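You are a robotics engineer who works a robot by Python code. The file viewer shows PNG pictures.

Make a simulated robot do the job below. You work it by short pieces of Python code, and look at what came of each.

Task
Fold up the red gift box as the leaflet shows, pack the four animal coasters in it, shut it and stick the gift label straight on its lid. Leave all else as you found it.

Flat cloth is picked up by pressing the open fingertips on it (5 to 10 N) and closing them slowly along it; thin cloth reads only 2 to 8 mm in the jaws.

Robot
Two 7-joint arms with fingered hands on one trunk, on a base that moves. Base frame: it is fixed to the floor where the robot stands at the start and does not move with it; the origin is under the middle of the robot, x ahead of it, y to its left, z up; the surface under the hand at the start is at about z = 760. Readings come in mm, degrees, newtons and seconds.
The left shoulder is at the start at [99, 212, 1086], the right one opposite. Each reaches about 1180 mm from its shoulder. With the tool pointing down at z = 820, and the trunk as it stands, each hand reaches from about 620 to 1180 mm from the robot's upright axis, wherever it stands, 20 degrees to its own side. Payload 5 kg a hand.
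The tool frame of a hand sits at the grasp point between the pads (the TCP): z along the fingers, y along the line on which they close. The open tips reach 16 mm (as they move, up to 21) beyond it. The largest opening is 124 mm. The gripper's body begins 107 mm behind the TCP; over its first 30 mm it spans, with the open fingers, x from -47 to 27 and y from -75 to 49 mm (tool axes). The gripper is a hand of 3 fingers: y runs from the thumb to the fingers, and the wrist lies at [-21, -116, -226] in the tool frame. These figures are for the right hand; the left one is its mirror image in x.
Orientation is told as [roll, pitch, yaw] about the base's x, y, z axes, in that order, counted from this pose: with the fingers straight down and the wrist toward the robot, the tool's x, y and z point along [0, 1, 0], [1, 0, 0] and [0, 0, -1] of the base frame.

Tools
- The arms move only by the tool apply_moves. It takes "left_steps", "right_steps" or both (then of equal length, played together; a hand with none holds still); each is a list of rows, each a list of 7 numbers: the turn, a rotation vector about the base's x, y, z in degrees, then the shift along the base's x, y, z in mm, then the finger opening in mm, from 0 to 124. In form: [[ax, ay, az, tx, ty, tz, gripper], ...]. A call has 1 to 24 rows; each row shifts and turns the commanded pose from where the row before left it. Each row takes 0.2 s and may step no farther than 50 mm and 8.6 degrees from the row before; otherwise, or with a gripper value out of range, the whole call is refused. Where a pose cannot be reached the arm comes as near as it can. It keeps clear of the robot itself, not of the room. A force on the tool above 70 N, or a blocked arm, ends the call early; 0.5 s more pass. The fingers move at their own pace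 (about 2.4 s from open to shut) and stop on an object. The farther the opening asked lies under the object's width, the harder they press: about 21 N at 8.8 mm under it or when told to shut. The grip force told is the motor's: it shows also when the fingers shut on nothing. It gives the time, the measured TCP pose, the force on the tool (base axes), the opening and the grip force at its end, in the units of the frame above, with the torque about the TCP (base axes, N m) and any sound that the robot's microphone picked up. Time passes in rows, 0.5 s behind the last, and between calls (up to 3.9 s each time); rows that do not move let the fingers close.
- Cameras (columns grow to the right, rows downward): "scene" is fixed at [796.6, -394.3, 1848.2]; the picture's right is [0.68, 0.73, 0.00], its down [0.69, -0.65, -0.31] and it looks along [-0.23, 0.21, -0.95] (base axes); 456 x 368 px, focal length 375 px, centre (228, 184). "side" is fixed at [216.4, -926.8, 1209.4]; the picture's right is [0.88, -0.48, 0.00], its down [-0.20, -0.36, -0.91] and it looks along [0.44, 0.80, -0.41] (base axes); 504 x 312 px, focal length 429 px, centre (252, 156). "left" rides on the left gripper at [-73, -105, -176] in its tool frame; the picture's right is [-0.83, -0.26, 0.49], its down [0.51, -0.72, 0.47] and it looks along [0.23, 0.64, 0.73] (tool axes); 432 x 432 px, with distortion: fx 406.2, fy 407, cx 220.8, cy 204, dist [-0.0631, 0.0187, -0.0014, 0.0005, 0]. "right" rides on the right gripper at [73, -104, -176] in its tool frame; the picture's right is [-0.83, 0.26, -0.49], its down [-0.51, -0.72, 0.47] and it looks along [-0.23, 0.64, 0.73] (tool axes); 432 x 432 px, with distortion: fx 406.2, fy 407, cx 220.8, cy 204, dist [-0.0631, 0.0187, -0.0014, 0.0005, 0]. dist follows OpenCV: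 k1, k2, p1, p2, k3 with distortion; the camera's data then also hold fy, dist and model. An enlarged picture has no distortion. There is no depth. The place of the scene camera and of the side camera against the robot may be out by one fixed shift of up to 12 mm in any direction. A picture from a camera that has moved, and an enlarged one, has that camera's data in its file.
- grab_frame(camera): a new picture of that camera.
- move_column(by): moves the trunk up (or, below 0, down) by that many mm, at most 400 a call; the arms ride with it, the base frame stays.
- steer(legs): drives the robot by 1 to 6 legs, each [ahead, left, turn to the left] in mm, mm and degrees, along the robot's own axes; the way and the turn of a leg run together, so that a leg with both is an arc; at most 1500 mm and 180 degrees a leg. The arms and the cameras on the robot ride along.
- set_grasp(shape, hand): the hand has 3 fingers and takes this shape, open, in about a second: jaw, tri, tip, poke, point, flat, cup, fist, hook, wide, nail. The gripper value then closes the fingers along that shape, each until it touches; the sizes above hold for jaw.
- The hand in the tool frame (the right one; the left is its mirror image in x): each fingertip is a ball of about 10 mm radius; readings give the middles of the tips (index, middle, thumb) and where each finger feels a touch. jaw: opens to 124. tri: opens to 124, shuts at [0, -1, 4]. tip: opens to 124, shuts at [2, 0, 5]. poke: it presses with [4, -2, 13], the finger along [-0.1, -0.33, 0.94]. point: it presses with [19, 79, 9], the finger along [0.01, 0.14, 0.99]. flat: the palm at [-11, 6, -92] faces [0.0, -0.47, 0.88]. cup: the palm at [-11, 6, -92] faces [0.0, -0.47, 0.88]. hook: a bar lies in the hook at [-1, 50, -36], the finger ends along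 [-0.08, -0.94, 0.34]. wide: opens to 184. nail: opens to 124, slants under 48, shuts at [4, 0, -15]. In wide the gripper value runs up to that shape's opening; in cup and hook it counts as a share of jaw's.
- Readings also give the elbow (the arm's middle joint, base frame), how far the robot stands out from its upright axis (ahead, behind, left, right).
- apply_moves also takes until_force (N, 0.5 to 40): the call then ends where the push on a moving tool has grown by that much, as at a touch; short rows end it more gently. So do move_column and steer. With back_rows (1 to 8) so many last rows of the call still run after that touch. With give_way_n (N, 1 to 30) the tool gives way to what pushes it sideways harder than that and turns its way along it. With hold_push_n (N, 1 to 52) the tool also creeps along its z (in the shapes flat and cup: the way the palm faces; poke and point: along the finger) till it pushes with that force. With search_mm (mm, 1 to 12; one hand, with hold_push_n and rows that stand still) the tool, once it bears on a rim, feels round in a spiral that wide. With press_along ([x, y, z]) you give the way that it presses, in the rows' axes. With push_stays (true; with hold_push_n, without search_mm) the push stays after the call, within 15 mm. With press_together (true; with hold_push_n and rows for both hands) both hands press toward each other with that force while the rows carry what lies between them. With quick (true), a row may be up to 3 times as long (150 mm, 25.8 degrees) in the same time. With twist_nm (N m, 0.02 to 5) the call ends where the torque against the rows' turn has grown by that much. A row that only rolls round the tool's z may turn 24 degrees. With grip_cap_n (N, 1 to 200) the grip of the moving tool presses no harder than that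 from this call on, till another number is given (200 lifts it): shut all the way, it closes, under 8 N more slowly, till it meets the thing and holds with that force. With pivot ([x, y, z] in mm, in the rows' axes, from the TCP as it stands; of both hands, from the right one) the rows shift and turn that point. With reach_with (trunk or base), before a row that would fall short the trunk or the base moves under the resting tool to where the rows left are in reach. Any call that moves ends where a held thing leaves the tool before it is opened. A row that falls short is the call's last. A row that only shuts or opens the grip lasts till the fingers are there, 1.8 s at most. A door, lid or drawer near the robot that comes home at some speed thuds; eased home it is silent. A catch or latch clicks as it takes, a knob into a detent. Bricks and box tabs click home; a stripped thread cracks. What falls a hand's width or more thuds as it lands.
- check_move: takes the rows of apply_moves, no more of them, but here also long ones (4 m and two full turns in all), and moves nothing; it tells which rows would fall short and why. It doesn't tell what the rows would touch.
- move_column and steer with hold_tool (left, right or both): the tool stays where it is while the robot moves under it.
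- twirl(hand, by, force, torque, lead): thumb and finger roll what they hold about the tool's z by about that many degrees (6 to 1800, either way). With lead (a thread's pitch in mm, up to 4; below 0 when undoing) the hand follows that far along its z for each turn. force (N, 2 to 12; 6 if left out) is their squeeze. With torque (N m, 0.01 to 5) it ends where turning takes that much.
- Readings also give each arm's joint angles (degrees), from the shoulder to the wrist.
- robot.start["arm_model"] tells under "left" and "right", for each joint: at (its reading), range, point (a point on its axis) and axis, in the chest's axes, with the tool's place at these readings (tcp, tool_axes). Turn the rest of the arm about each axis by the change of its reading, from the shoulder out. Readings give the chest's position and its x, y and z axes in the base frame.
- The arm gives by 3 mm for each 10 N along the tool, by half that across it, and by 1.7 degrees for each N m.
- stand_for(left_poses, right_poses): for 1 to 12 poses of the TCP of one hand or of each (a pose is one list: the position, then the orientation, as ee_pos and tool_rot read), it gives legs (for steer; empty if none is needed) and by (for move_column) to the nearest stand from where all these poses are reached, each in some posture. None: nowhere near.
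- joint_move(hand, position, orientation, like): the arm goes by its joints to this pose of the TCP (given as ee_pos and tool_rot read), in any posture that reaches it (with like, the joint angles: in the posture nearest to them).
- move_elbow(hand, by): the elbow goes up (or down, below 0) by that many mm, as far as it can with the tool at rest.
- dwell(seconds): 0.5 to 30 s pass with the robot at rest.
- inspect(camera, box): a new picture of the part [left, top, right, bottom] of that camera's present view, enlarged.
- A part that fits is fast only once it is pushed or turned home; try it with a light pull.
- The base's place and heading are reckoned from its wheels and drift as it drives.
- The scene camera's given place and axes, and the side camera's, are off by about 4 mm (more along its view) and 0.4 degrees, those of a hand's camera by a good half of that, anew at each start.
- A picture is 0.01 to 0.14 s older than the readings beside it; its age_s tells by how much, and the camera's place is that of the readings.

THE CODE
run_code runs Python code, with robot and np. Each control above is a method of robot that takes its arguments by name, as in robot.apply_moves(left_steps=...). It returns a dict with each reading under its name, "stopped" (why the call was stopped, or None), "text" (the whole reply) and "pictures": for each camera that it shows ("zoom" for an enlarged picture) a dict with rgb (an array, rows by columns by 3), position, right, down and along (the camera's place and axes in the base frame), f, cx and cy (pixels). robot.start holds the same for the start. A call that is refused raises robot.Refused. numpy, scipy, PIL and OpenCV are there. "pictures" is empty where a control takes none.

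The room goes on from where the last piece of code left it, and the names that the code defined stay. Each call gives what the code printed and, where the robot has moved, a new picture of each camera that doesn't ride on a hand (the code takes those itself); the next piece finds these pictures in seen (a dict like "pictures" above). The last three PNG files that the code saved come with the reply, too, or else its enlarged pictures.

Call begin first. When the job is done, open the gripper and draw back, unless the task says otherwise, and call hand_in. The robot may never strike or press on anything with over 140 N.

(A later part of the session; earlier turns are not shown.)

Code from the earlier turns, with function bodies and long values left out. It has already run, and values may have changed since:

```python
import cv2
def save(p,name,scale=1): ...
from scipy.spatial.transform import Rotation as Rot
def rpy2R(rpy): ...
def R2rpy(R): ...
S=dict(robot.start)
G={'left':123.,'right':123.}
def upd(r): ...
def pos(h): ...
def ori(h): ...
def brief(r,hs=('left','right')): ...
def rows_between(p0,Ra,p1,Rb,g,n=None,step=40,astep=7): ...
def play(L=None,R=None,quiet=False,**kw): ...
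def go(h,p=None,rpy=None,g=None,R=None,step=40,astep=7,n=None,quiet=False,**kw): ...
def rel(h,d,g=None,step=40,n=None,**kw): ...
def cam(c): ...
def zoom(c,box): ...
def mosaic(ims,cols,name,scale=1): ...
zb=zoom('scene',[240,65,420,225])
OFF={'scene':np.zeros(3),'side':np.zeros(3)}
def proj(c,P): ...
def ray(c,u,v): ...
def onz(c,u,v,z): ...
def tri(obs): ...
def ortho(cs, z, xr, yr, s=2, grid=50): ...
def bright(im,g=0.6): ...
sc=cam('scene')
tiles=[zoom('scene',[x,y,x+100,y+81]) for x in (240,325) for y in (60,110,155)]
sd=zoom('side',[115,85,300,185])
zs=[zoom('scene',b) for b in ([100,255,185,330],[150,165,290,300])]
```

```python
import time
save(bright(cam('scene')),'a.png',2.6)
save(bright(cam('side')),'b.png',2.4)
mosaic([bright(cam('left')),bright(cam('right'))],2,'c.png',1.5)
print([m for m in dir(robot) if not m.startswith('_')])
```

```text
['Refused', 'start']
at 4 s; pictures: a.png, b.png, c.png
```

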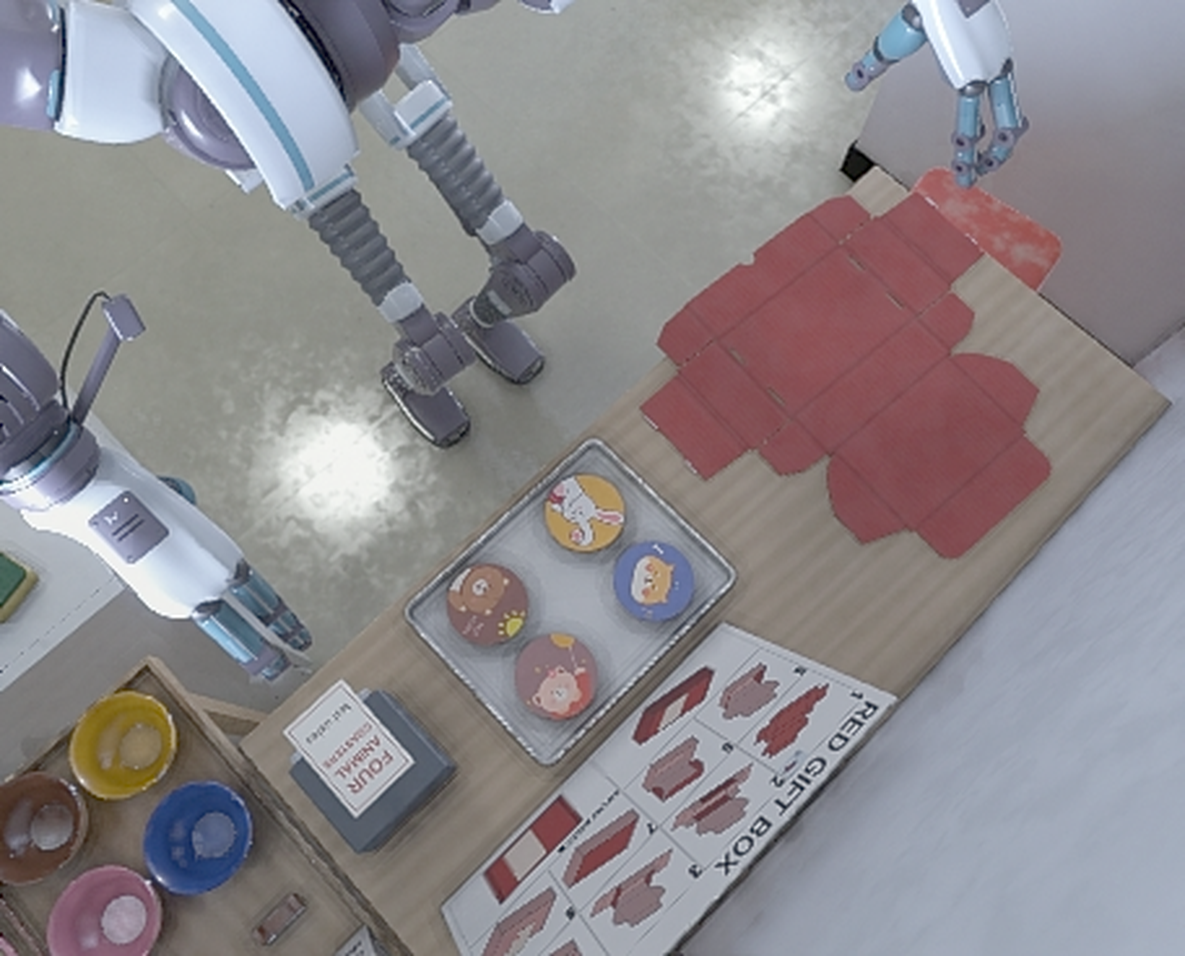

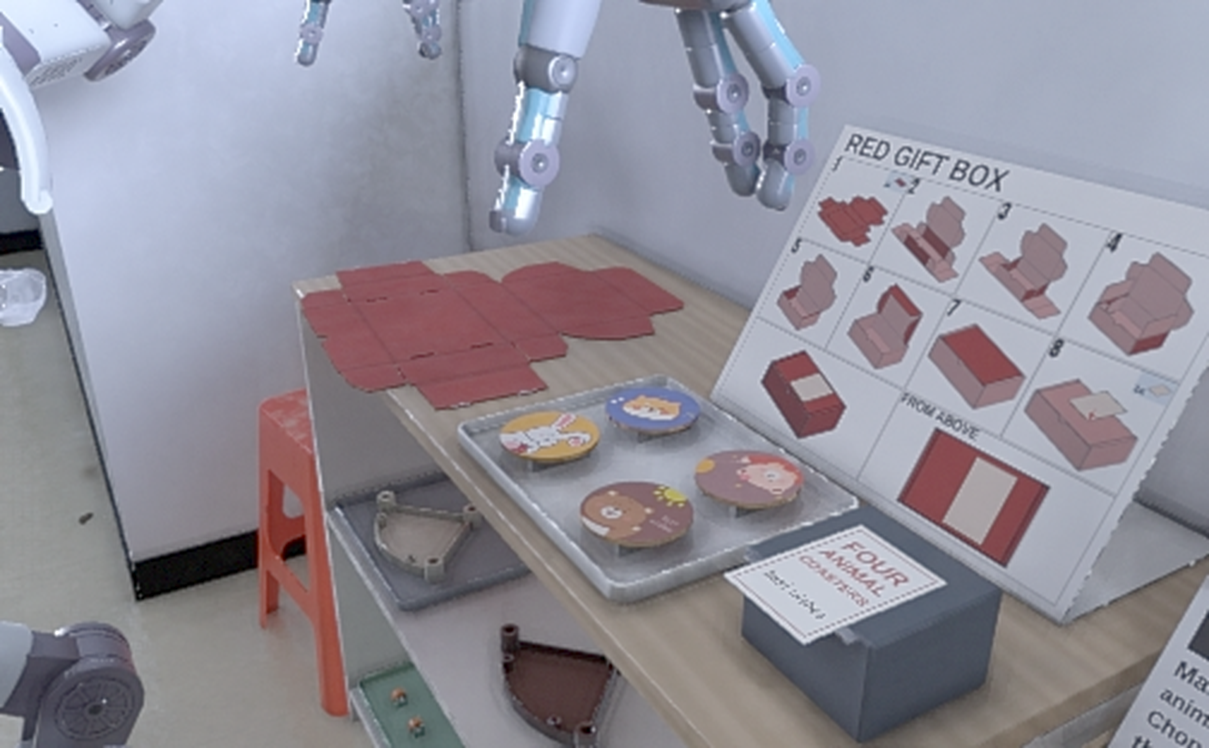

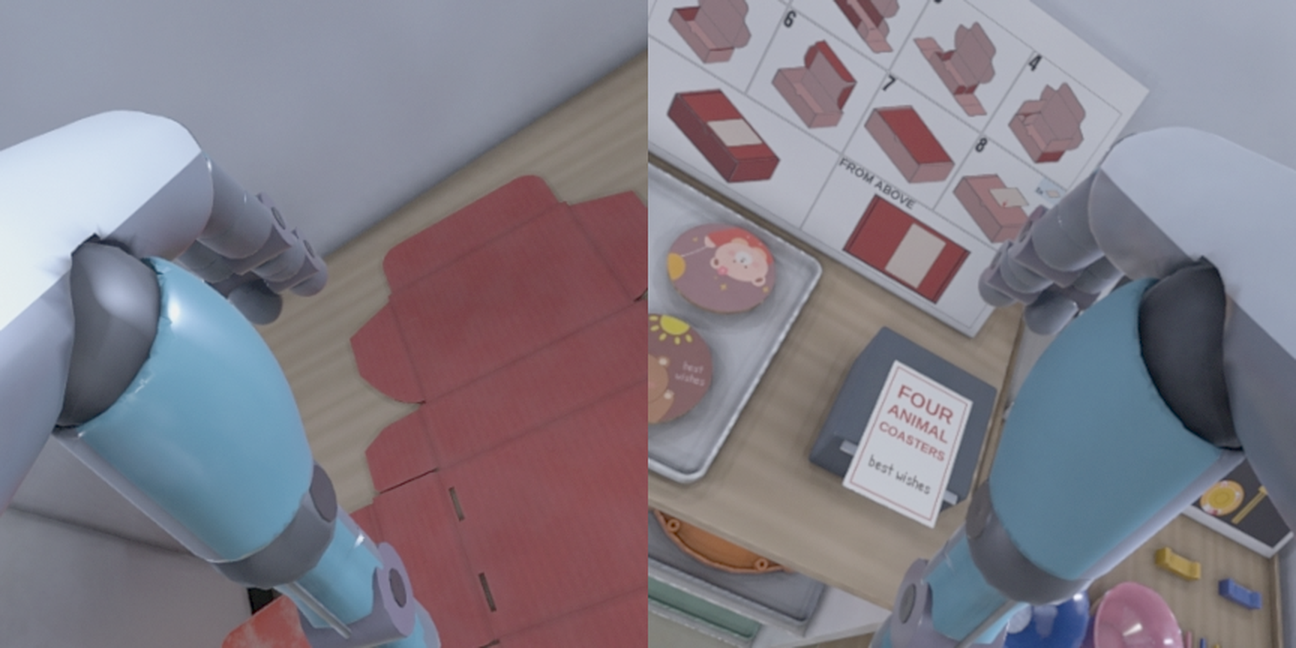

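```python
sc=cam('scene');sd=cam('side')
print('wall corner',onz(sc,857/2.6,182/2.6,0),onz(sd,137/2.4,600/2.4,0))
print('wall far',onz(sd,258/2.4,565/2.4,0))
print('stool',onz(sd,265/2.4,625/2.4,0),onz(sd,335/2.4,712/2.4,0))
print('cabinet',onz(sc,125/2.6,590/2.6,760),onz(sc,125/2.6,590/2.6,500),onz(sc,0,690/2.6,760))
print('feet',onz(sc,450/2.6,440/2.6,0),onz(sc,525/2.6,380/2.6,0))
ims=[]
for sh in ['poke','point','nail','tip']:
    r=upd(robot.set_grasp(shape=sh,hand='right'))
    print(sh,r['right_fingertips'],r['right_gripper_width'])
    ims.append(bright(zoom('side',[130,0,400,165])))
mosaic(ims,2,'a.png',1.4)
```

```text
wall corner [250.9928112  920.39394357   0.        ] [211.37057128 942.95012038   0.        ]
wall far [441.09691336 950.49986383   0.        ]
stool [411.59317921 745.67332388   0.        ] [463.84489329 455.58725823   0.        ]
cabinet [ 271.090235  -628.2813049  760.       ] [ 145.5319379  -684.18567843  500.        ] [ 269.8561808  -792.37044528  760.        ]
feet [  97.71932423 -135.10425976    0.        ] [103.15407741  63.84427376   0.        ]
poke [[5.1, 6.4, 4.8], [-12.8, -4.1, -50.8], [16.5, -1.2, -43.9]] 0.0
point [[19.3, 80.8, -0.5], [-14.3, -8.3, -67.3], [23.0, 39.8, -32.3]] 0.0
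nail [[1.4, 71.4, 2.5], [-12.6, -6.1, -58.0], [2.5, -65.6, 4.5]] 119.0
tip [[0.3, 70.1, 2.8], [-13.6, -3.2, -56.1], [0.4, -73.0, 2.1]] 118.7
at 9 s; pictures: scene, side, a.png
```

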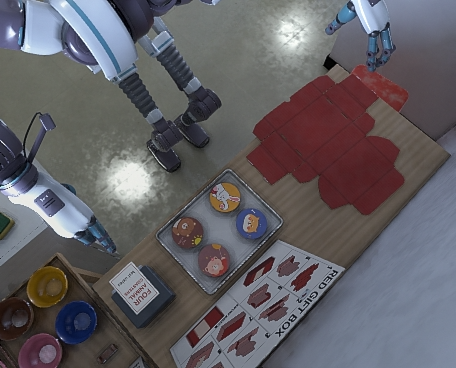

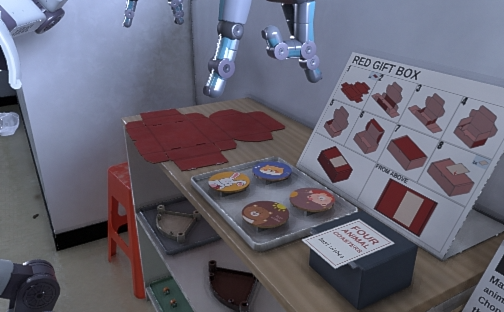

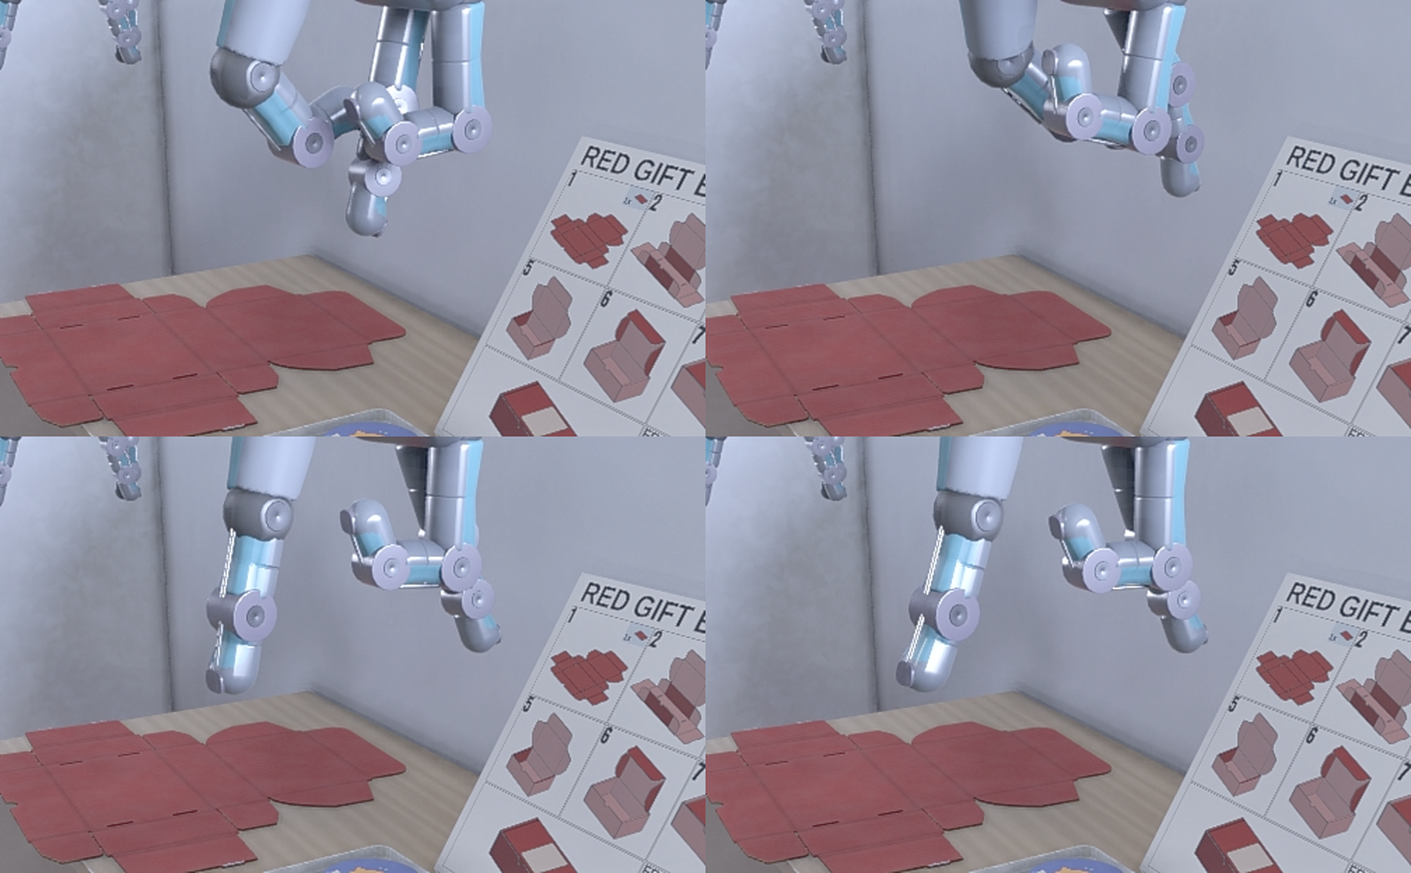

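```python
from scipy.optimize import least_squares
AM=robot.start['arm_model']
def chest():
    return np.array(S['chest position'],float),np.array(S['chest axes'],float).T
def fk(h,q,ch=None,full=False):
    m=AM[h];cp,cR=ch or chest()
    R=np.eye(3);t=np.zeros(3);pts=[]
    for i in range(7):
        a=np.array(m['axis'][i]);a=a/np.linalg.norm(a);p=np.array(m['point'][i])
        pts.append(cp+cR@(R@p+t))
        Ri=Rot.from_rotvec(a*np.radians(q[i]-m['at'][i])).as_matrix()
        t=t+R@(p-Ri@p);R=R@Ri
    P=cp+cR@(R@np.array(m['tcp'])+t);Rt=cR@R@np.array(m['tool_axes']).T
    return (P,Rt,np.array(pts)) if full else (P,Rt)
for h in ('left','right'):
    P,Rt,pts=fk(h,S[h+'_joint angles'],full=True);print(P,pos(h),R2rpy(Rt),pts[3],S[h+'_elbow']);print(pts.round())
def ik(h,p,R,q0=None,ch=None,w=0.02):
    rg=np.array(AM[h]['range']);mid=rg.mean(1);half=(rg[:,1]-rg[:,0])/2
    q0=np.clip(np.array(S[h+'_joint angles'] if q0 is None else q0,float),rg[:,0]+1,rg[:,1]-1)
    def f(q):
        P,Rt=fk(h,q,ch)
        return np.r_[P-p,Rot.from_matrix(Rt@R.T).as_rotvec(degrees=True)*3,w*100*((q-mid)/half)**3]
    s=least_squares(f,q0,bounds=(rg[:,0],rg[:,1]),max_nfev=60)
    return s.x,np.linalg.norm(s.fun[:6]),float(np.min(np.minimum(s.x-rg[:,0],rg[:,1]-s.x)))
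cp,cR=chest()
for back in (100,200,300,400):
  for up in (0,150):
    ch=(cp+[-back,185,up],cR)
    out=[]
    for rpy in ([0,0,0],[0,0,45],[0,0,90],[0,0,-45],[0,-45,0],[0,-80,0],[45,0,0],[0,-45,90]):
        q,e,mg=ik('right',np.array([585,120,790]),rpy2R(rpy),q0=[60,90,-30,100,60,-30,30],ch=ch)
        out.append('%d/%d/%d'%(e,mg,fk('right',q,ch,True)[2][3][2]))
    print(back,up,out)
```

```text
[ 561.55394586  258.32657564 1073.01541984] [ 561.4  257.9 1073.9] [-0.05980404  0.01810507  0.00336911] [ 311.01282793  642.01004321 1081.8610751 ] [310.0, 642.8, 1081.0]
[[  98.  128. 1087.]
 [  98.  212. 1087.]
 [ 154.  344. 1079.]
 [ 311.  642. 1082.]
 [ 374.  537. 1161.]
 [ 446.  280. 1299.]
 [ 479.  280. 1255.]]
[ 476.60512512 -480.77704373 1083.56899635] [ 477.5 -479.6 1085. ] [-0.06190973 -0.06025969  0.04058968] [ -74.89110033 -568.35272737 1356.18290397] [-71.2, -568.6, 1357.9]
[[  98. -128. 1087.]
 [  98. -211. 1087.]
 [  37. -315. 1165.]
 [ -75. -568. 1356.]
 [  71. -566. 1355.]
 [ 361. -502. 1309.]
 [ 394. -502. 1265.]]
100 0 ['0/19/1009', '0/24/956', '0/38/951', '0/14/1132', '0/10/640', '0/23/634', '0/19/845', '0/45/915']
100 150 ['0/25/1034', '0/30/1007', '0/44/1020', '0/13/1119', '0/23/792', '0/42/784', '0/29/909', '0/57/986']
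200 0 ['0/34/1002', '0/40/951', '0/42/954', '0/18/1107', '0/22/672', '0/34/640', '0/34/853', '0/58/911']
200 150 ['0/40/1033', '0/46/1008', '0/47/1024', '0/19/1125', '0/34/807', '0/42/788', '0/43/920', '0/38/885']
300 0 ['0/36/956', '0/51/949', '0/38/968', '0/21/1078', '0/36/721', '0/39/655', '0/51/856', '0/47/922']
300 150 ['0/45/1027', '0/53/1013', '0/43/1040', '0/23/1088', '0/45/834', '0/37/800', '0/57/940', '0/29/953']
400 0 ['0/42/961', '0/46/959', '0/25/1013', '0/18/971', '0/42/748', '0/29/670', '0/53/878', '9/7/974']
400 150 ['0/43/1036', '0/42/1036', '6/7/1121', '0/30/1067', '0/41/866', '0/35/850', '0/46/958', '34/7/1056']
at 9 s; pictures: none, as the robot has not moved
```

```python
r=upd(robot.steer(legs=[[-240,170,0]]));print(r['text'])
r=upd(robot.move_column(by=100));print(r['text'])
```

```text
clock: 11.3
left_ee_pos: [319.2, 433.3, 1073.0]
left_tool_rot: [0.0, 0.1, 0.2]
left_force: [-0.5, -0.7, -0.1]
left_torque: [0.02, 0.03, 0.03]
left_gripper_width: 123.4
left_finger_force: 0.1
left_shape: jaw
left_fingertips: [[-8.8, 71.4, 3.7], [16.4, 71.7, 4.7], [0.7, -71.8, 2.2]]
left_joint angles: [118.0, 66.9, -45.4, 136.0, 80.0, -102.8, 61.4]
left_elbow: [65.6, 816.3, 1085.5]
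right_ee_pos: [238.5, -307.8, 1083.4]
right_tool_rot: [0.2, 0.2, 0.3]
right_force: [1.0, 0.6, -0.5]
right_torque: [0.0, 0.05, 0.01]
right_gripper_width: 118.7
right_finger_force: 0.2
right_shape: tip
right_fingertips: [[0.3, 70.1, 2.8], [-13.6, -3.2, -56.1], [0.4, -73.0, 2.1]]
right_joint angles: [74.4, 133.9, -29.5, 130.7, 115.7, -45.2, 17.3]
right_elbow: [-314.1, -396.7, 1358.8]
trunk travel left (down, up): [-277.0, 287.0]
robot x, y, heading: [-241.9, 170.8, 0.3]
stands out: [659.0, 296.0, 730.0, 659.0]
chest position: [-157.9, 170.3, 1099.3]
chest axes: [[0.8074, 0.0051, -0.59], [-0.0055, 1.0, 0.001], [0.59, 0.0025, 0.8074]]
clock: 13.1
left_ee_pos: [318.3, 434.4, 1174.4]
left_tool_rot: [-0.1, 0.1, 0.2]
left_force: [-0.3, 0.7, -0.3]
left_torque: [-0.02, 0.02, -0.01]
left_gripper_width: 123.4
left_finger_force: 0.0
left_shape: jaw
left_fingertips: [[-8.8, 71.4, 3.7], [16.4, 71.7, 4.7], [0.7, -71.8, 2.2]]
left_joint angles: [102.3, 58.9, -31.6, 133.6, 75.3, -111.8, 58.0]
left_elbow: [97.8, 786.9, 1124.5]
right_ee_pos: [238.1, -306.4, 1182.7]
right_tool_rot: [-0.3, 0.2, 0.3]
right_force: [0.2, 0.1, 0.1]
right_torque: [-0.01, -0.01, -0.01]
right_gripper_width: 118.7
right_finger_force: 0.1
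right_shape: tip
right_fingertips: [[0.3, 70.1, 2.8], [-13.6, -3.2, -56.1], [0.4, -73.0, 2.1]]
right_joint angles: [75.5, 122.3, -26.9, 129.0, 106.7, -57.4, 24.1]
right_elbow: [-305.2, -452.6, 1374.9]
trunk travel left (down, up): [-377.0, 187.0]
robot x, y, heading: [-249.4, 169.0, 0.2]
stands out: [658.0, 278.0, 706.0, 716.0]
chest position: [-177.1, 173.3, 1191.9]
chest axes: [[0.8551, 0.0047, -0.5184], [-0.0057, 1.0, -0.0002], [0.5184, 0.0031, 0.8551]]
at 13 s; pictures: scene, side
```

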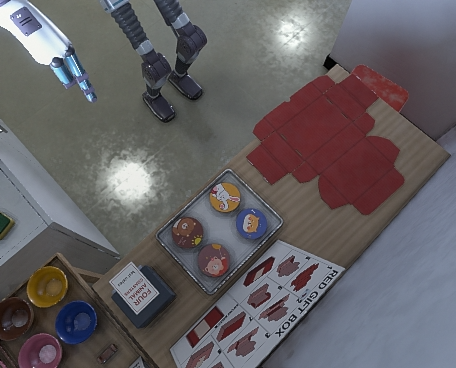

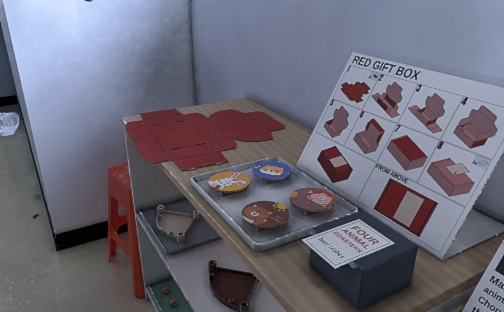

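```python
def go2(pl=None,rl=None,pr=None,rr=None,gl=None,gr=None,step=40,astep=7,**kw):
    def tgt(h,p,r): 
        return (pos(h) if p is None else np.array(p,float)),(ori(h) if r is None else (np.array(r) if np.ndim(r)==2 else rpy2R(r)))
    a=tgt('left',pl,rl);b=tgt('right',pr,rr)
    n=max(len(rows_between(pos('left'),ori('left'),*a,0,None,step,astep)),len(rows_between(pos('right'),ori('right'),*b,0,None,step,astep)))
    return play(L=rows_between(pos('left'),ori('left'),*a,G['left'] if gl is None else gl,n),R=rows_between(pos('right'),ori('right'),*b,G['right'] if gr is None else gr,n),**kw)
r=go2([520,380,1050],[0,0,0],[540,-60,950],[0,0,-20])
print(r['left_elbow'],r['right_elbow'],r['left_joint angles'],r['right_joint angles'])
def zoomat(c,P,mm):
    base=sc if c=='scene' else sd if c=='side' else cam(c)
    b=dict(base)
    if c in OFF: b['position']=base['position']+OFF[c]
    uv=proj(b,P)[0];d=(np.array(P)-b['position'])@b['along'];h,w=b['rgb'].shape[:2]
    hw=mm/2*b['f']/d;hh=hw*h/w
    hw=min(hw,w/2);hh=min(hh,h/2)
    u=np.clip(uv[0],hw,w-hw);v=np.clip(uv[1],hh,h-hh)
    z=zoom(c,[u-hw,v-hh,u+hw,v+hh])
    if c in OFF: z['position']=z['position']+OFF[c]
    return z
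def tips(h): return pos(h)+np.array(S[h+'_fingertips'])@ori(h).T
def planeview(c,o,a,b,ar,br,s=2,grid=20):
    # columns along a, rows along b
    A,B=np.meshgrid(np.arange(ar[0],ar[1],1/s),np.arange(br[0],br[1],1/s))
    P=np.array(o)+A[...,None]*np.array(a)+B[...,None]*np.array(b)
    uv=proj(c,P.reshape(-1,3)).reshape(A.shape+(2,)).astype(np.float32)
    out=bright(cv2.remap(c['rgb'],uv[...,0]-.5,uv[...,1]-.5,cv2.INTER_CUBIC))
    if grid:
        for x in np.arange(np.ceil(ar[0]/grid)*grid,ar[1],grid):
            u=int(round((x-ar[0])*s));out[::5,u:u+1]=(0,255,255);cv2.putText(out,'%d'%x,(u+1,10),0,.35,(255,255,0),1)
        for x in np.arange(np.ceil(br[0]/grid)*grid,br[1],grid):
            u=int(round((x-br[0])*s));out[u:u+1,::5]=(0,255,255);cv2.putText(out,'%d'%x,(1,u-1),0,.35,(255,255,0),1)
    return out
def handview(h):
    R=ori(h);z=zoomat('side',pos(h)-R[:,2]*70,380)
    return planeview(z,pos(h),R[:,1],R[:,2],(-130,120),(-180,40),2)
ims=[]
def grip(h,g,n=1,**kw): return play(**{('L' if h=='left' else 'R'):[[0]*6+[g]]*n},**kw)
for sh,gs in [('tip',[124,60,0]),('nail',[60,30,0])]:
    upd(robot.set_grasp(shape=sh,hand='right'))
    for g in gs:
        r=grip('right',g,2,quiet=True);print(sh,g,r['right_gripper_width'],r['right_fingertips']);ims.append(handview('right'))
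mosaic(ims,3,'a.png')
```

```text
t=16.9 stop=None
 left p=[522.1, 377.9, 1047.4] rot=[0.0, 0.0, 0.2] F=[-0.9, 0.2, 0.4] T=[0.0, -0.04, 0.0] w=123.4 ff=0.1
 right p=[538.8, -62.2, 951.5] rot=[0.2, -0.2, -19.9] F=[0.3, 0.0, 0.4] T=[0.05, -0.01, 0.01] w=111.9 ff=0.0
  +left joints allow a turn about the tool's z of: [210.0, -140.0]
  +right joints allow a turn about the tool's z of: [80.0, -180.0]
[164.3, 724.8, 1097.9] [160.1, -346.8, 1368.5] [103.0, 48.6, -55.3, 111.9, 55.2, -92.0, 51.7] [-24.9, 136.8, 44.3, 110.9, 64.9, -59.3, 95.2]
tip 124 111.9 [[0.9, 65.8, 4.8], [-13.6, -3.2, -56.1], [0.4, -72.5, 1.6]]
tip 60 58.6 [[-0.1, 39.0, 4.4], [-13.3, -4.4, -57.6], [-0.2, -40.0, 2.4]]
tip 0 0.0 [[4.2, 5.3, 5.1], [-13.2, -4.3, -58.9], [-0.1, -10.4, 3.5]]
nail 60 60.7 [[1.0, 38.2, -4.4], [-13.0, -4.2, -57.5], [1.3, -39.6, -5.2]]
nail 30 29.4 [[4.0, 23.5, -14.9], [-13.0, -4.2, -57.5], [3.5, -26.5, -16.9]]
nail 0 0.0 [[9.2, 4.8, -14.7], [-13.2, -4.6, -60.4], [3.4, -10.0, -17.0]]
at 32 s; pictures: scene, side, a.png
```

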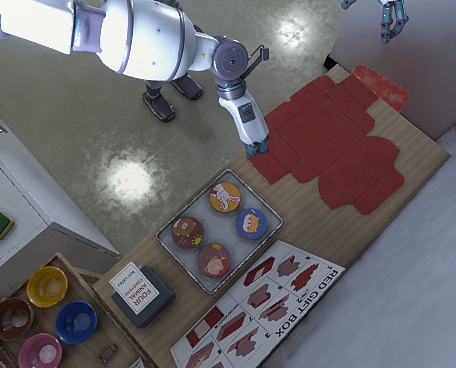

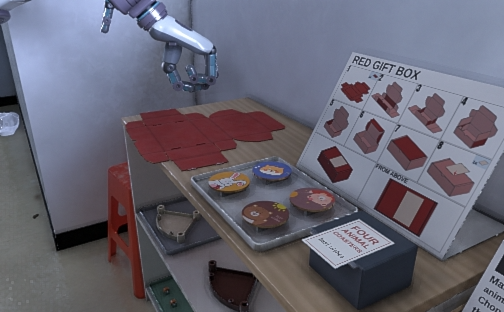

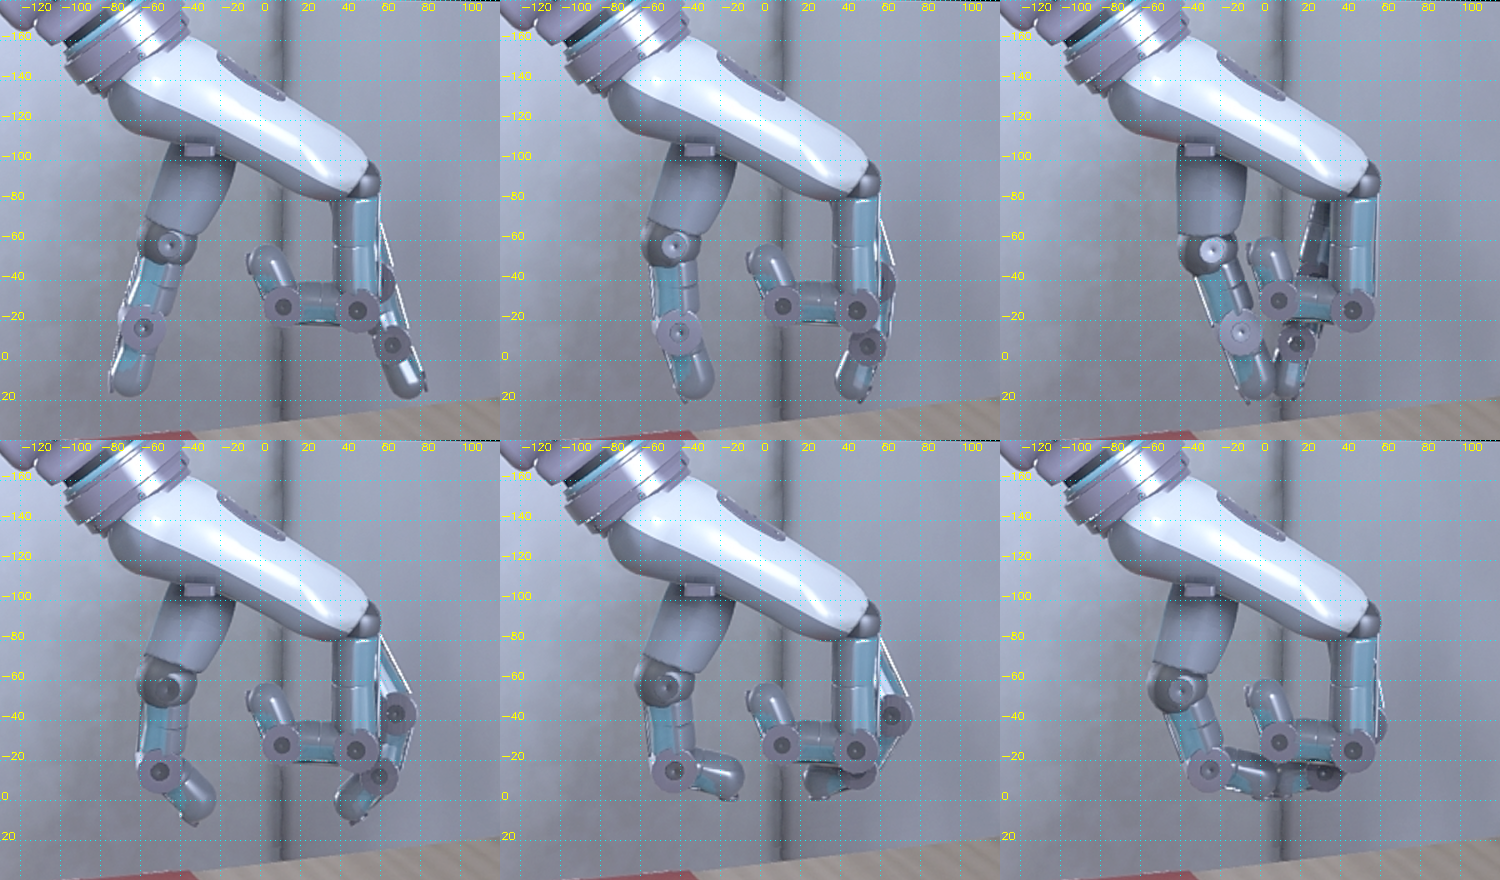

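```python
ims=[]
for sh,gs in [('jaw',[124,40,0]),('poke',[0]),('point',[0]),('wide',[184])]:
    upd(robot.set_grasp(shape=sh,hand='right'))
    for g in gs:
        r=grip('right',g,2,quiet=True);print(sh,g,r['right_gripper_width'],r['right_fingertips']);ims.append(handview('right'))
mosaic(ims,3,'a.png')
upd(robot.set_grasp(shape='tip',hand='right'));G['right']=120
r=grip('right',120,2)
```

```text
jaw 124 117.6 [[8.8, 71.9, 3.7], [-15.8, 70.7, 4.6], [-0.3, -71.5, 2.3]]
jaw 40 39.9 [[9.0, 28.7, 5.1], [-15.1, 28.3, 5.7], [0.5, -30.4, 4.2]]
jaw 0 0.0 [[9.7, 4.8, 5.0], [-16.7, 2.3, 3.2], [-0.8, -6.0, 1.6]]
poke 0 0.0 [[3.6, 2.0, 4.1], [-12.7, -5.4, -56.6], [8.8, -4.2, -50.1]]
point 0 0.0 [[18.7, 78.4, 0.2], [-13.4, -8.7, -69.6], [23.2, 37.4, -31.4]]
wide 184 183.1 [[8.1, 102.2, -18.6], [-15.6, 102.4, -17.3], [0.0, -103.5, -20.0]]
t=47.0 stop=None
 right p=[538.2, -60.4, 953.2] rot=[0.2, -0.1, -19.8] F=[-0.3, -1.0, 0.7] T=[0.03, 0.0, -0.01] w=114.9 ff=0.0
  +left_mean force: [-0.08, -0.1, 0.0]
  +right_mean force: [0.46, -0.02, 0.27]
  +right joints allow a turn about the tool's z of: [80.0, -190.0]
at 47 s; pictures: scene, side, a.png
```

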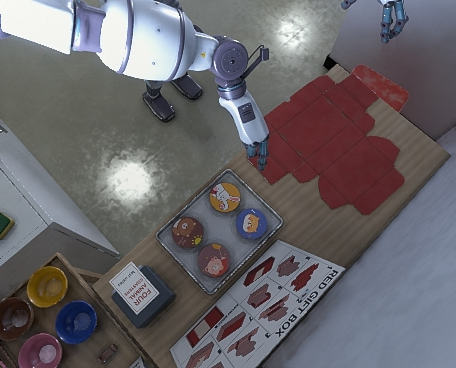

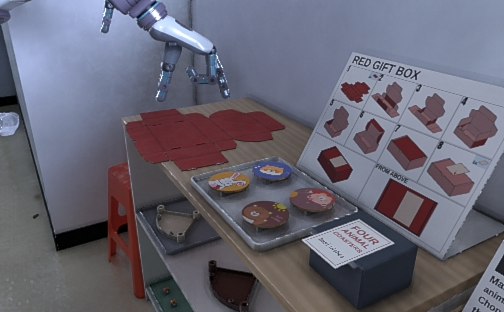

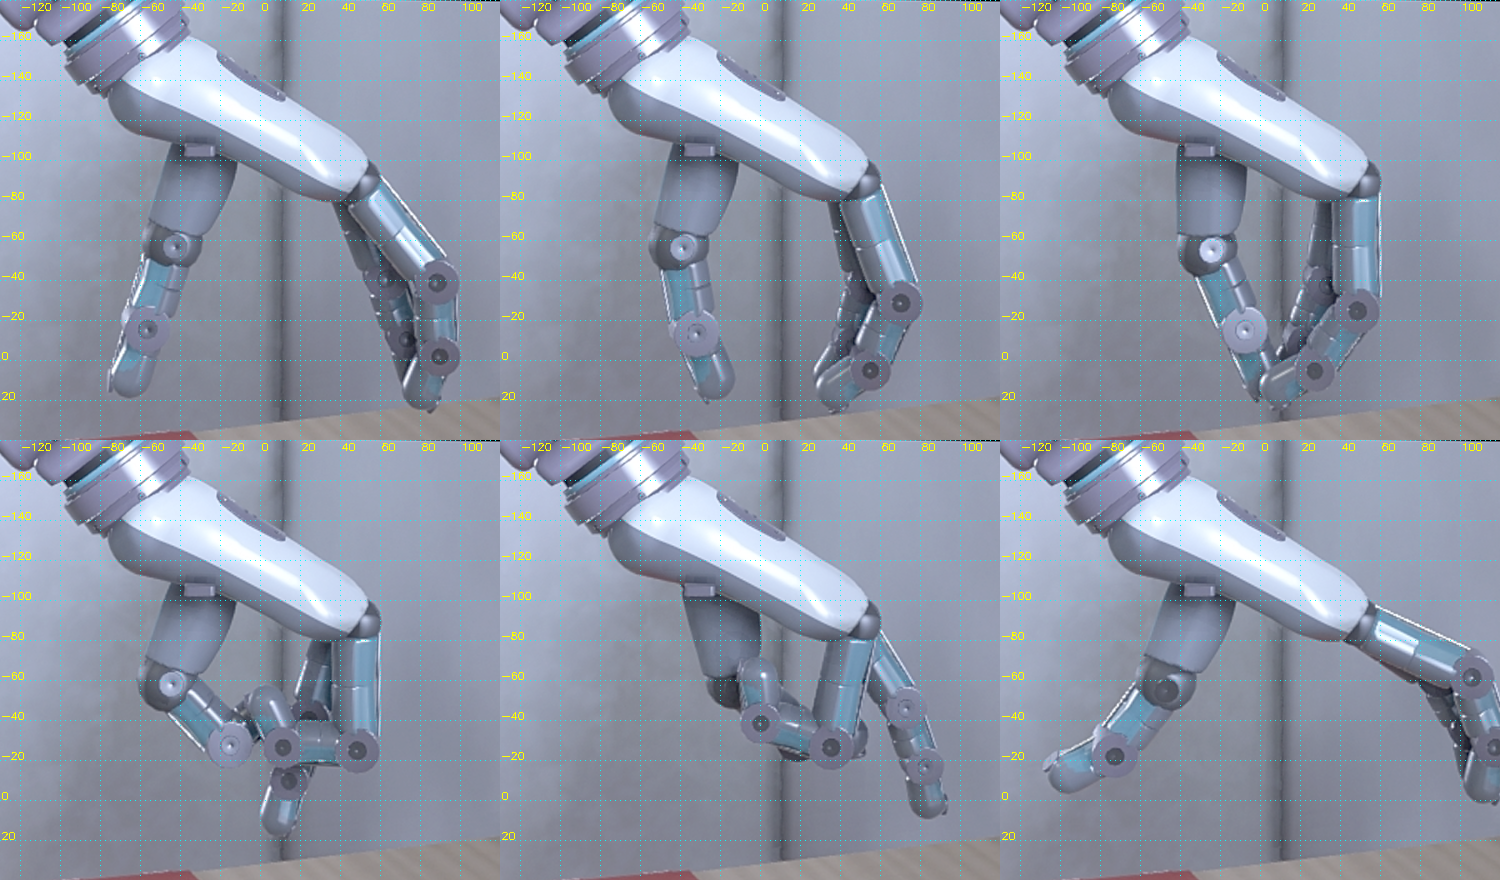

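```python
upd(robot.set_grasp(shape='poke',hand='left'));G['left']=0
upd(robot.set_grasp(shape='poke',hand='right'));G['right']=0
r=go2([500,330,960],[0,0,0],[500,20,960],[0,0,0])
cl=cam('left');cr=cam('right')
mosaic([bright(cl),bright(cr)],2,'a.png',1.5)
mosaic([bright(ortho(cl,762,[430,900],[-80,440],1.5)),bright(ortho(cr,762,[430,900],[-80,440],1.5))],2,'b.png')
```

```text
t=51.9 stop=None
 left p=[498.4, 328.9, 960.2] rot=[0.0, -0.1, -0.2] F=[1.2, -0.7, 0.9] T=[0.0, -0.04, 0.01] w=0.0 ff=0.1
 right p=[500.6, 18.3, 958.6] rot=[0.2, 0.0, -0.4] F=[-0.2, 0.6, 0.3] T=[-0.02, -0.01, -0.02] w=0.0 ff=0.1
  +left joints allow a turn about the tool's z of: [220.0, -110.0]
  +right joints allow a turn about the tool's z of: [70.0, -160.0]
at 52 s; pictures: scene, side, a.png, b.png
```

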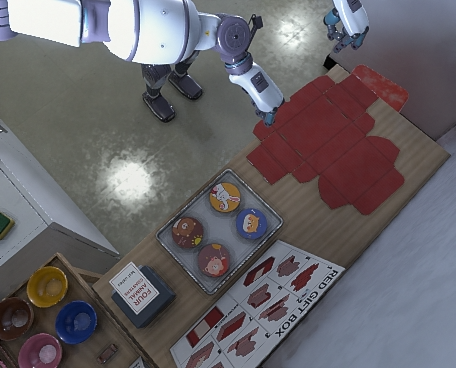

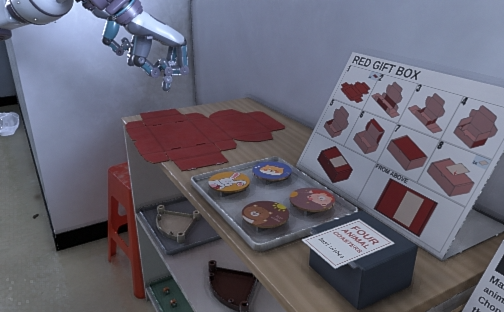

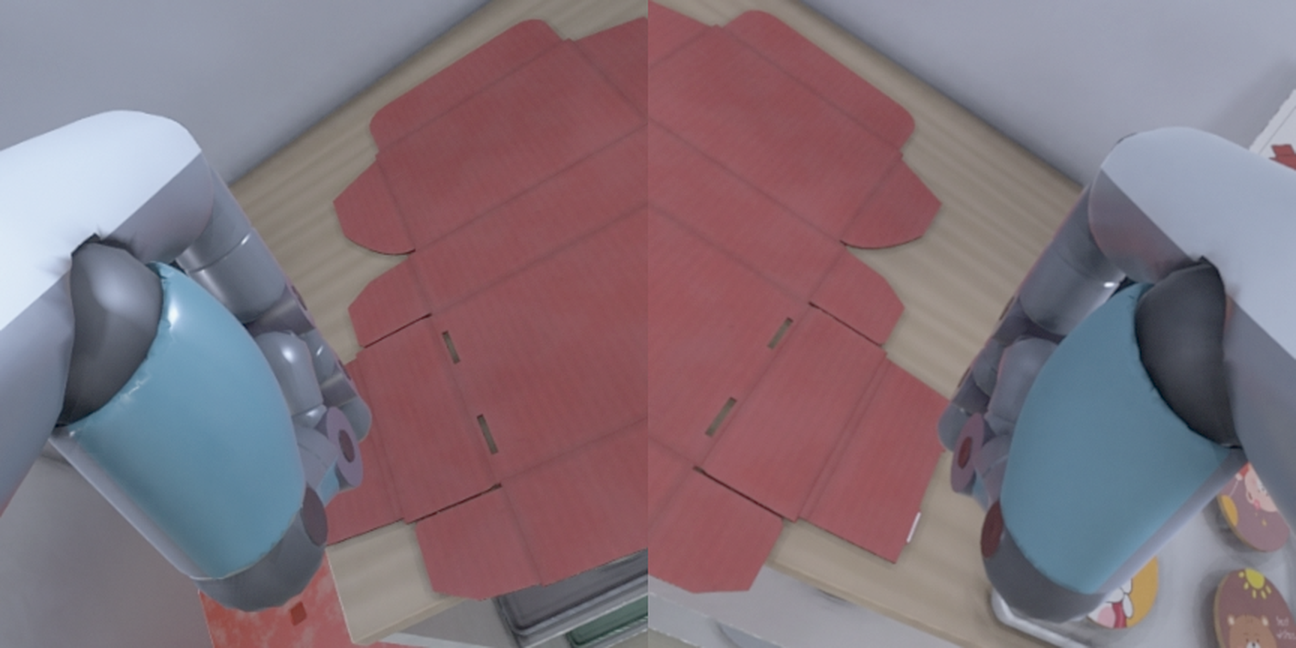

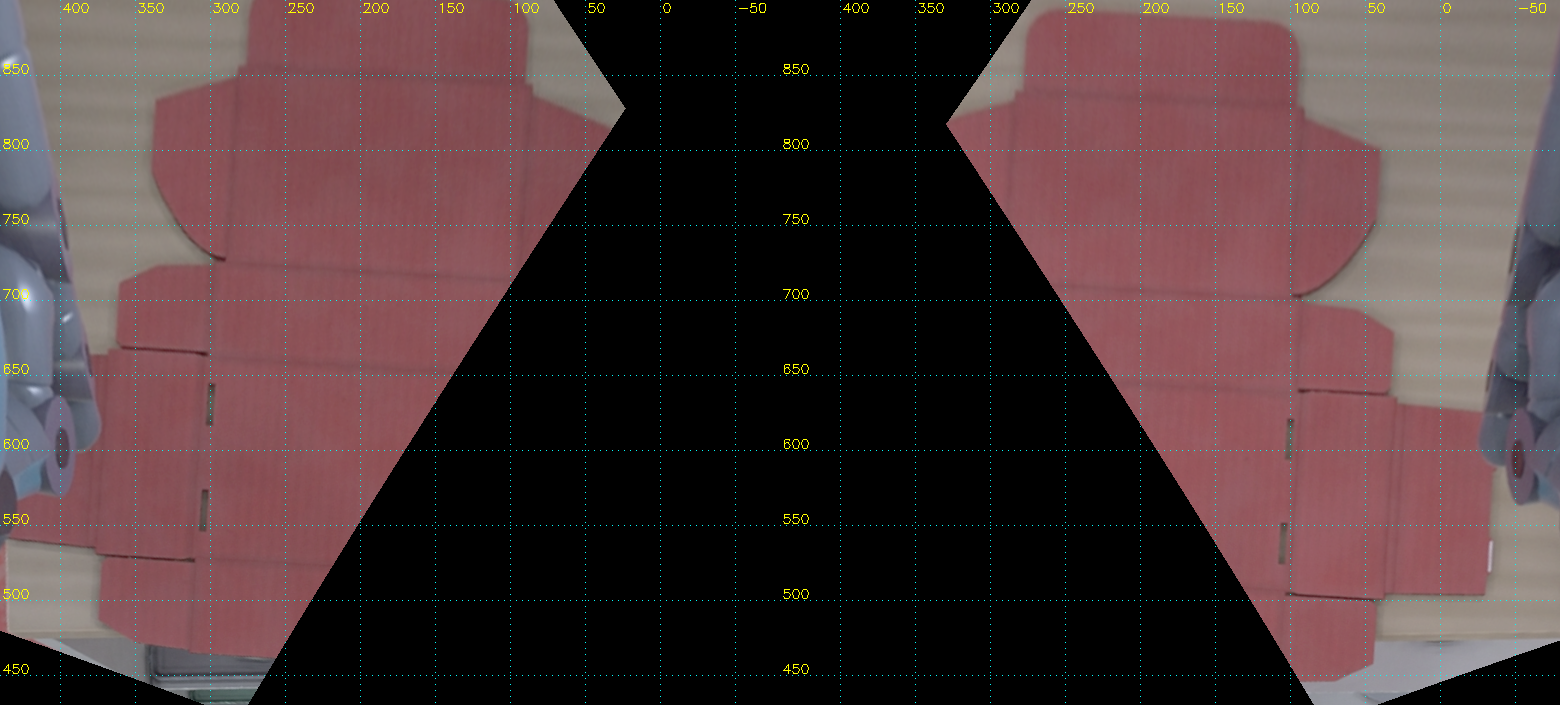

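```python
upd(robot.set_grasp(shape='tip',hand='right'));G['right']=110
go('left',[480,470,980],quiet=True)
def circ(z,P,rad=10,col=(0,255,0),im=None):
    im=bright(z).copy() if im is None else im
    uv=proj(z,P)[0];d=(np.array(P)-z['position'])@z['along']
    cv2.circle(im,(int((uv[0]-.5)*16),int((uv[1]-.5)*16)),int(rad*z['f']/d*16),col,1,cv2.LINE_AA,4)
    return im
CAL=[];ims=[]
for p,rpy in [([560,60,810],[0,0,20]),([640,280,810],[0,0,20]),([780,150,880],[0,0,20])]:
    go('right',p,rpy,quiet=True);grip('right',110,2,quiet=True)
    T=tips('right');print(pos('right'),S['right_tool_rot'],T[[0,2]].round(1))
    for c in ('scene','side'):
        for k in (0,2):
            z=zoomat(c,T[k],110);CAL.append((c,z,T[k]));ims.append(circ(z,T[k]))
mosaic(ims,4,'a.png',0.8)
```

```text
[559.8  63.  809.7] [0.0, -0.1, 20.1] [[615.6  83.6 803.5]
 [497.3  40.8 806.8]]
[594.1 154.  810.1] [0.0, -0.1, 20.1] [[648.8 174.8 803. ]
 [531.6 131.8 807.2]]
[595.9 153.  813. ] [0.0, -0.1, 20.1] [[650.6 173.8 805.9]
 [533.4 130.8 810.1]]
at 61 s; pictures: scene, side, a.png
```

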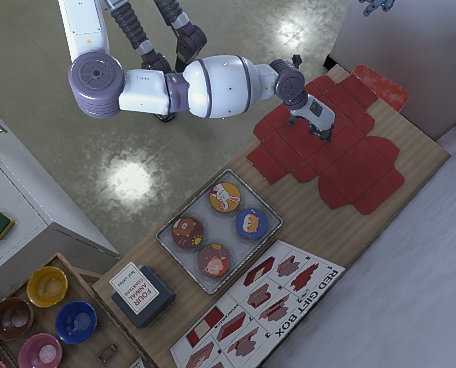

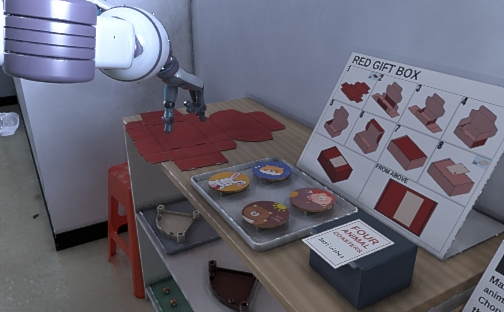

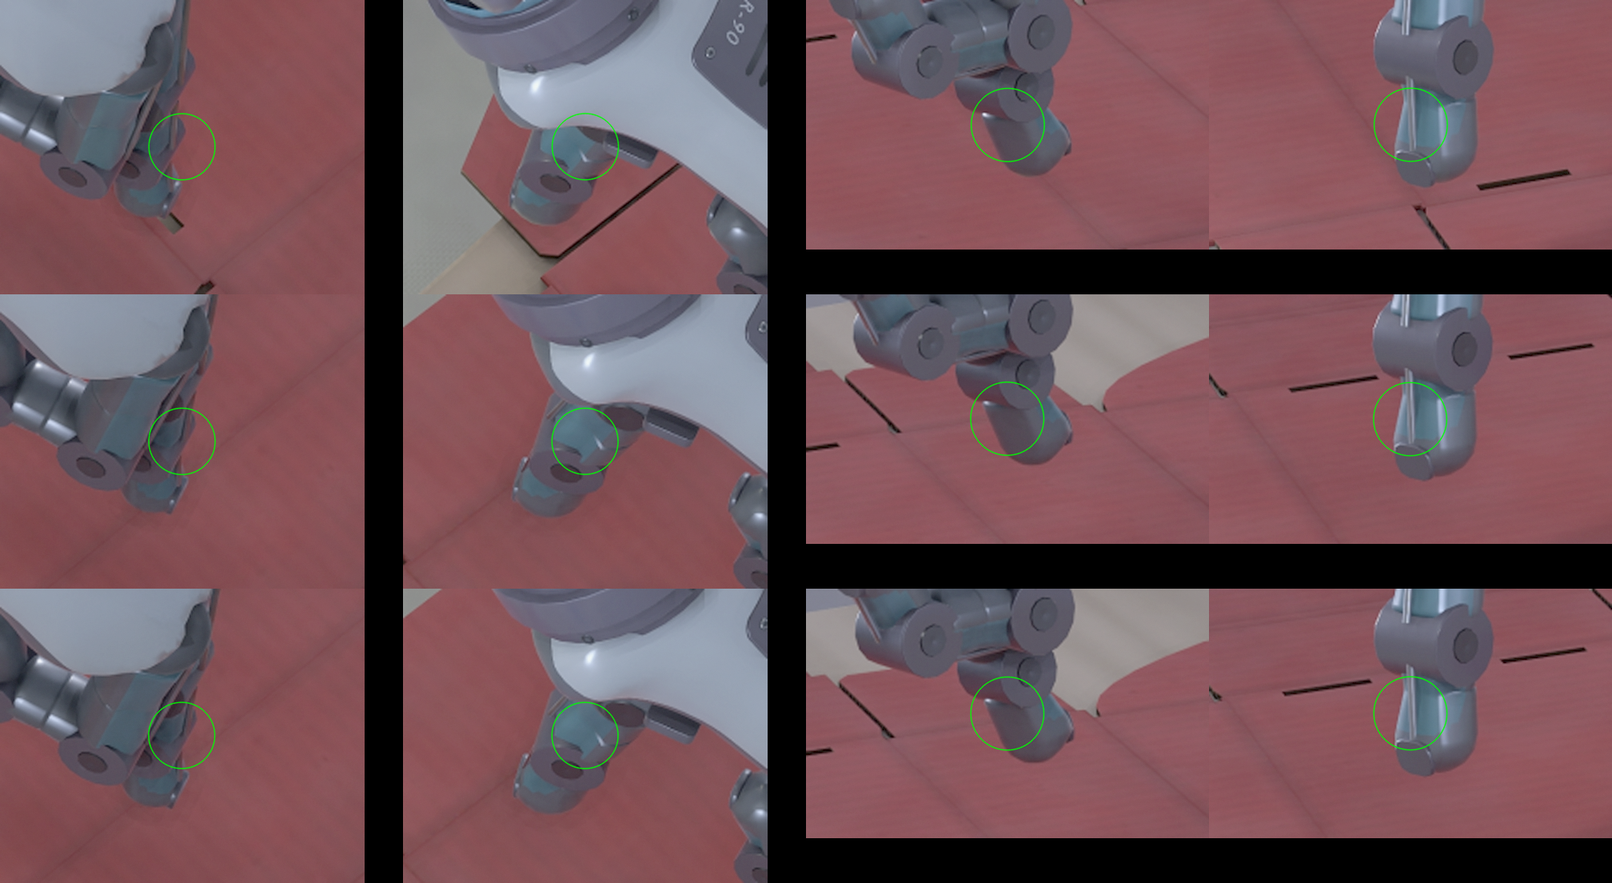

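```python
print(S['text'])
rows=rows_between(pos('right'),ori('right'),[780,150,880],ori('right'),110)
print(robot.check_move(right_steps=[[float(x) for x in r] for r in rows])['text'])
```

```text
clock: 61.1
left_ee_pos: [479.1, 473.5, 979.5]
left_tool_rot: [0.1, -0.1, -0.2]
left_force: [0.1, -0.1, 0.5]
left_mean force: [-0.11, -0.02, 0.36]
left_torque: [-0.02, 0.0, 0.01]
left_gripper_width: 0.0
left_finger_force: 0.1
left_shape: poke
left_fingertips: [[-4.9, -0.1, 4.0], [12.7, -4.0, -57.5], [-8.3, -6.1, -48.2]]
left_joint angles: [94.0, 62.9, -54.0, 117.8, 56.7, -80.9, 48.1]
left_elbow: [64.4, 797.7, 1091.4]
right_ee_pos: [595.9, 153.0, 813.0]
right_tool_rot: [0.0, -0.1, 20.1]
right_force: [-0.1, 0.8, 0.2]
right_mean force: [-0.01, -0.19, 0.17]
right_torque: [0.02, -0.02, 0.04]
right_gripper_width: 110.4
right_finger_force: 0.2
right_shape: tip
right_fingertips: [[0.7, 58.5, 7.2], [-12.9, -3.7, -56.1], [0.6, -66.3, 2.8]]
right_joint angles: [-66.3, 146.6, 83.0, 93.5, 53.4, -53.8, 53.6]
right_elbow: [256.8, -268.8, 1123.2]
right joints allow a turn about the tool's z of: [0.0, -40.0]
trunk travel left (down, up): [-377.0, 187.0]
robot x, y, heading: [-249.5, 169.0, 0.2]
stands out: [909.0, 278.0, 717.0, 529.0]
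chest position: [-177.4, 172.0, 1192.5]
chest axes: [[0.8557, 0.0048, -0.5175], [-0.0056, 1.0, 0.0], [0.5175, 0.0029, 0.8557]]
right hand would fall short: row 1, 2, 3, 4, 5 (row 1: joint 1, 2 at its end (1 is at the shoulder); short by 37.0 mm and 0.0 degrees; another posture of the arm reaches the last pose; with reach_with the robot looks for a place from which the rows are in reach)
right fingertips at the last pose, as now bent (base frame): [[838.0, 170.0, 871.0], [783.0, 136.0, 934.0], [721.0, 127.0, 875.0]]
at 61 s; pictures: scene, side
```

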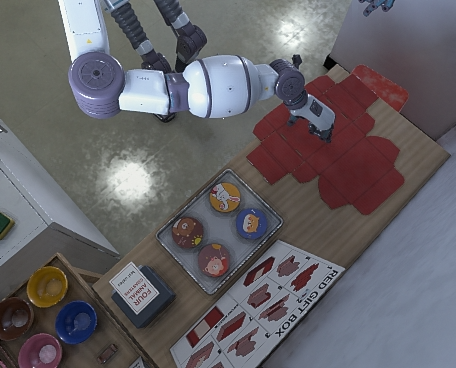

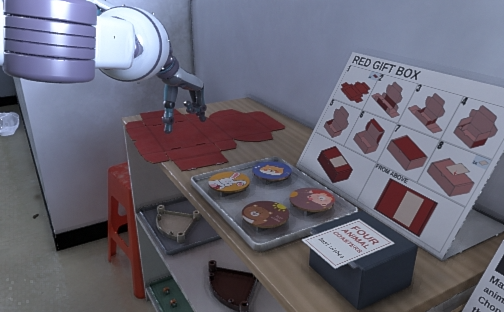

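```python
_go=go
def go(h,p=None,rpy=None,**kw):
    r=_go(h,p,rpy,**kw)
    if p is not None and np.linalg.norm(pos(h)-np.array(p))>5: print('!! %s off target by'%h,(pos(h)-np.array(p)).round(1),r['stopped'],S[h+'_joint angles'])
    return r
go('right',[540,20,900],[0,0,0],quiet=True)
go('right',[430,-150,1030],[0,0,0])
print(S['right_joint angles'],S['right_elbow'])
q,e,mg=ik('right',np.array([430,-150,1030]),rpy2R([0,0,0]),q0=[94,63,-54,118,57,-81,48]);print(q.round(),e,mg)
q0=np.array(S['right_joint angles'])
for t in np.linspace(0,1,6):
    P,Rt,pts=fk('right',q0+(q-q0)*t,full=True);print(P.round(),pts[3].round(),pts[5].round())
```

```text
t=65.6 stop=None
 right p=[426.1, -150.2, 1031.4] rot=[0.1, 0.2, -0.3] F=[0.0, 0.1, 0.4] T=[0.02, 0.02, -0.01] w=110.4 ff=0.1
  +right joints allow a turn about the tool's z of: [120.0, -210.0]
[-34.8, 106.3, 73.9, 124.2, 69.8, -69.1, 55.3] [-0.9, -487.4, 1236.5]
[111.  73. -67. 124.  66. -79.  51.] 0.009714063902438171 20.204848230743295
[ 426. -150. 1029.] [ 1.000e+00 -4.870e+02  1.234e+03] [ 311. -172. 1255.]
[ 402. -252. 1046.] [ -73. -506. 1245.] [ 283. -243. 1271.]
[ 379. -301. 1034.] [-117. -516. 1206.] [ 260. -291. 1259.]
[ 381. -284. 1011.] [-109. -515. 1153.] [ 264. -292. 1237.]
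[ 405. -220. 1007.] [ -54. -504. 1127.] [ 290. -245. 1232.]
[ 430. -150. 1030.] [  17. -485. 1157.] [ 314. -171. 1256.]
at 66 s; pictures: scene, side
```

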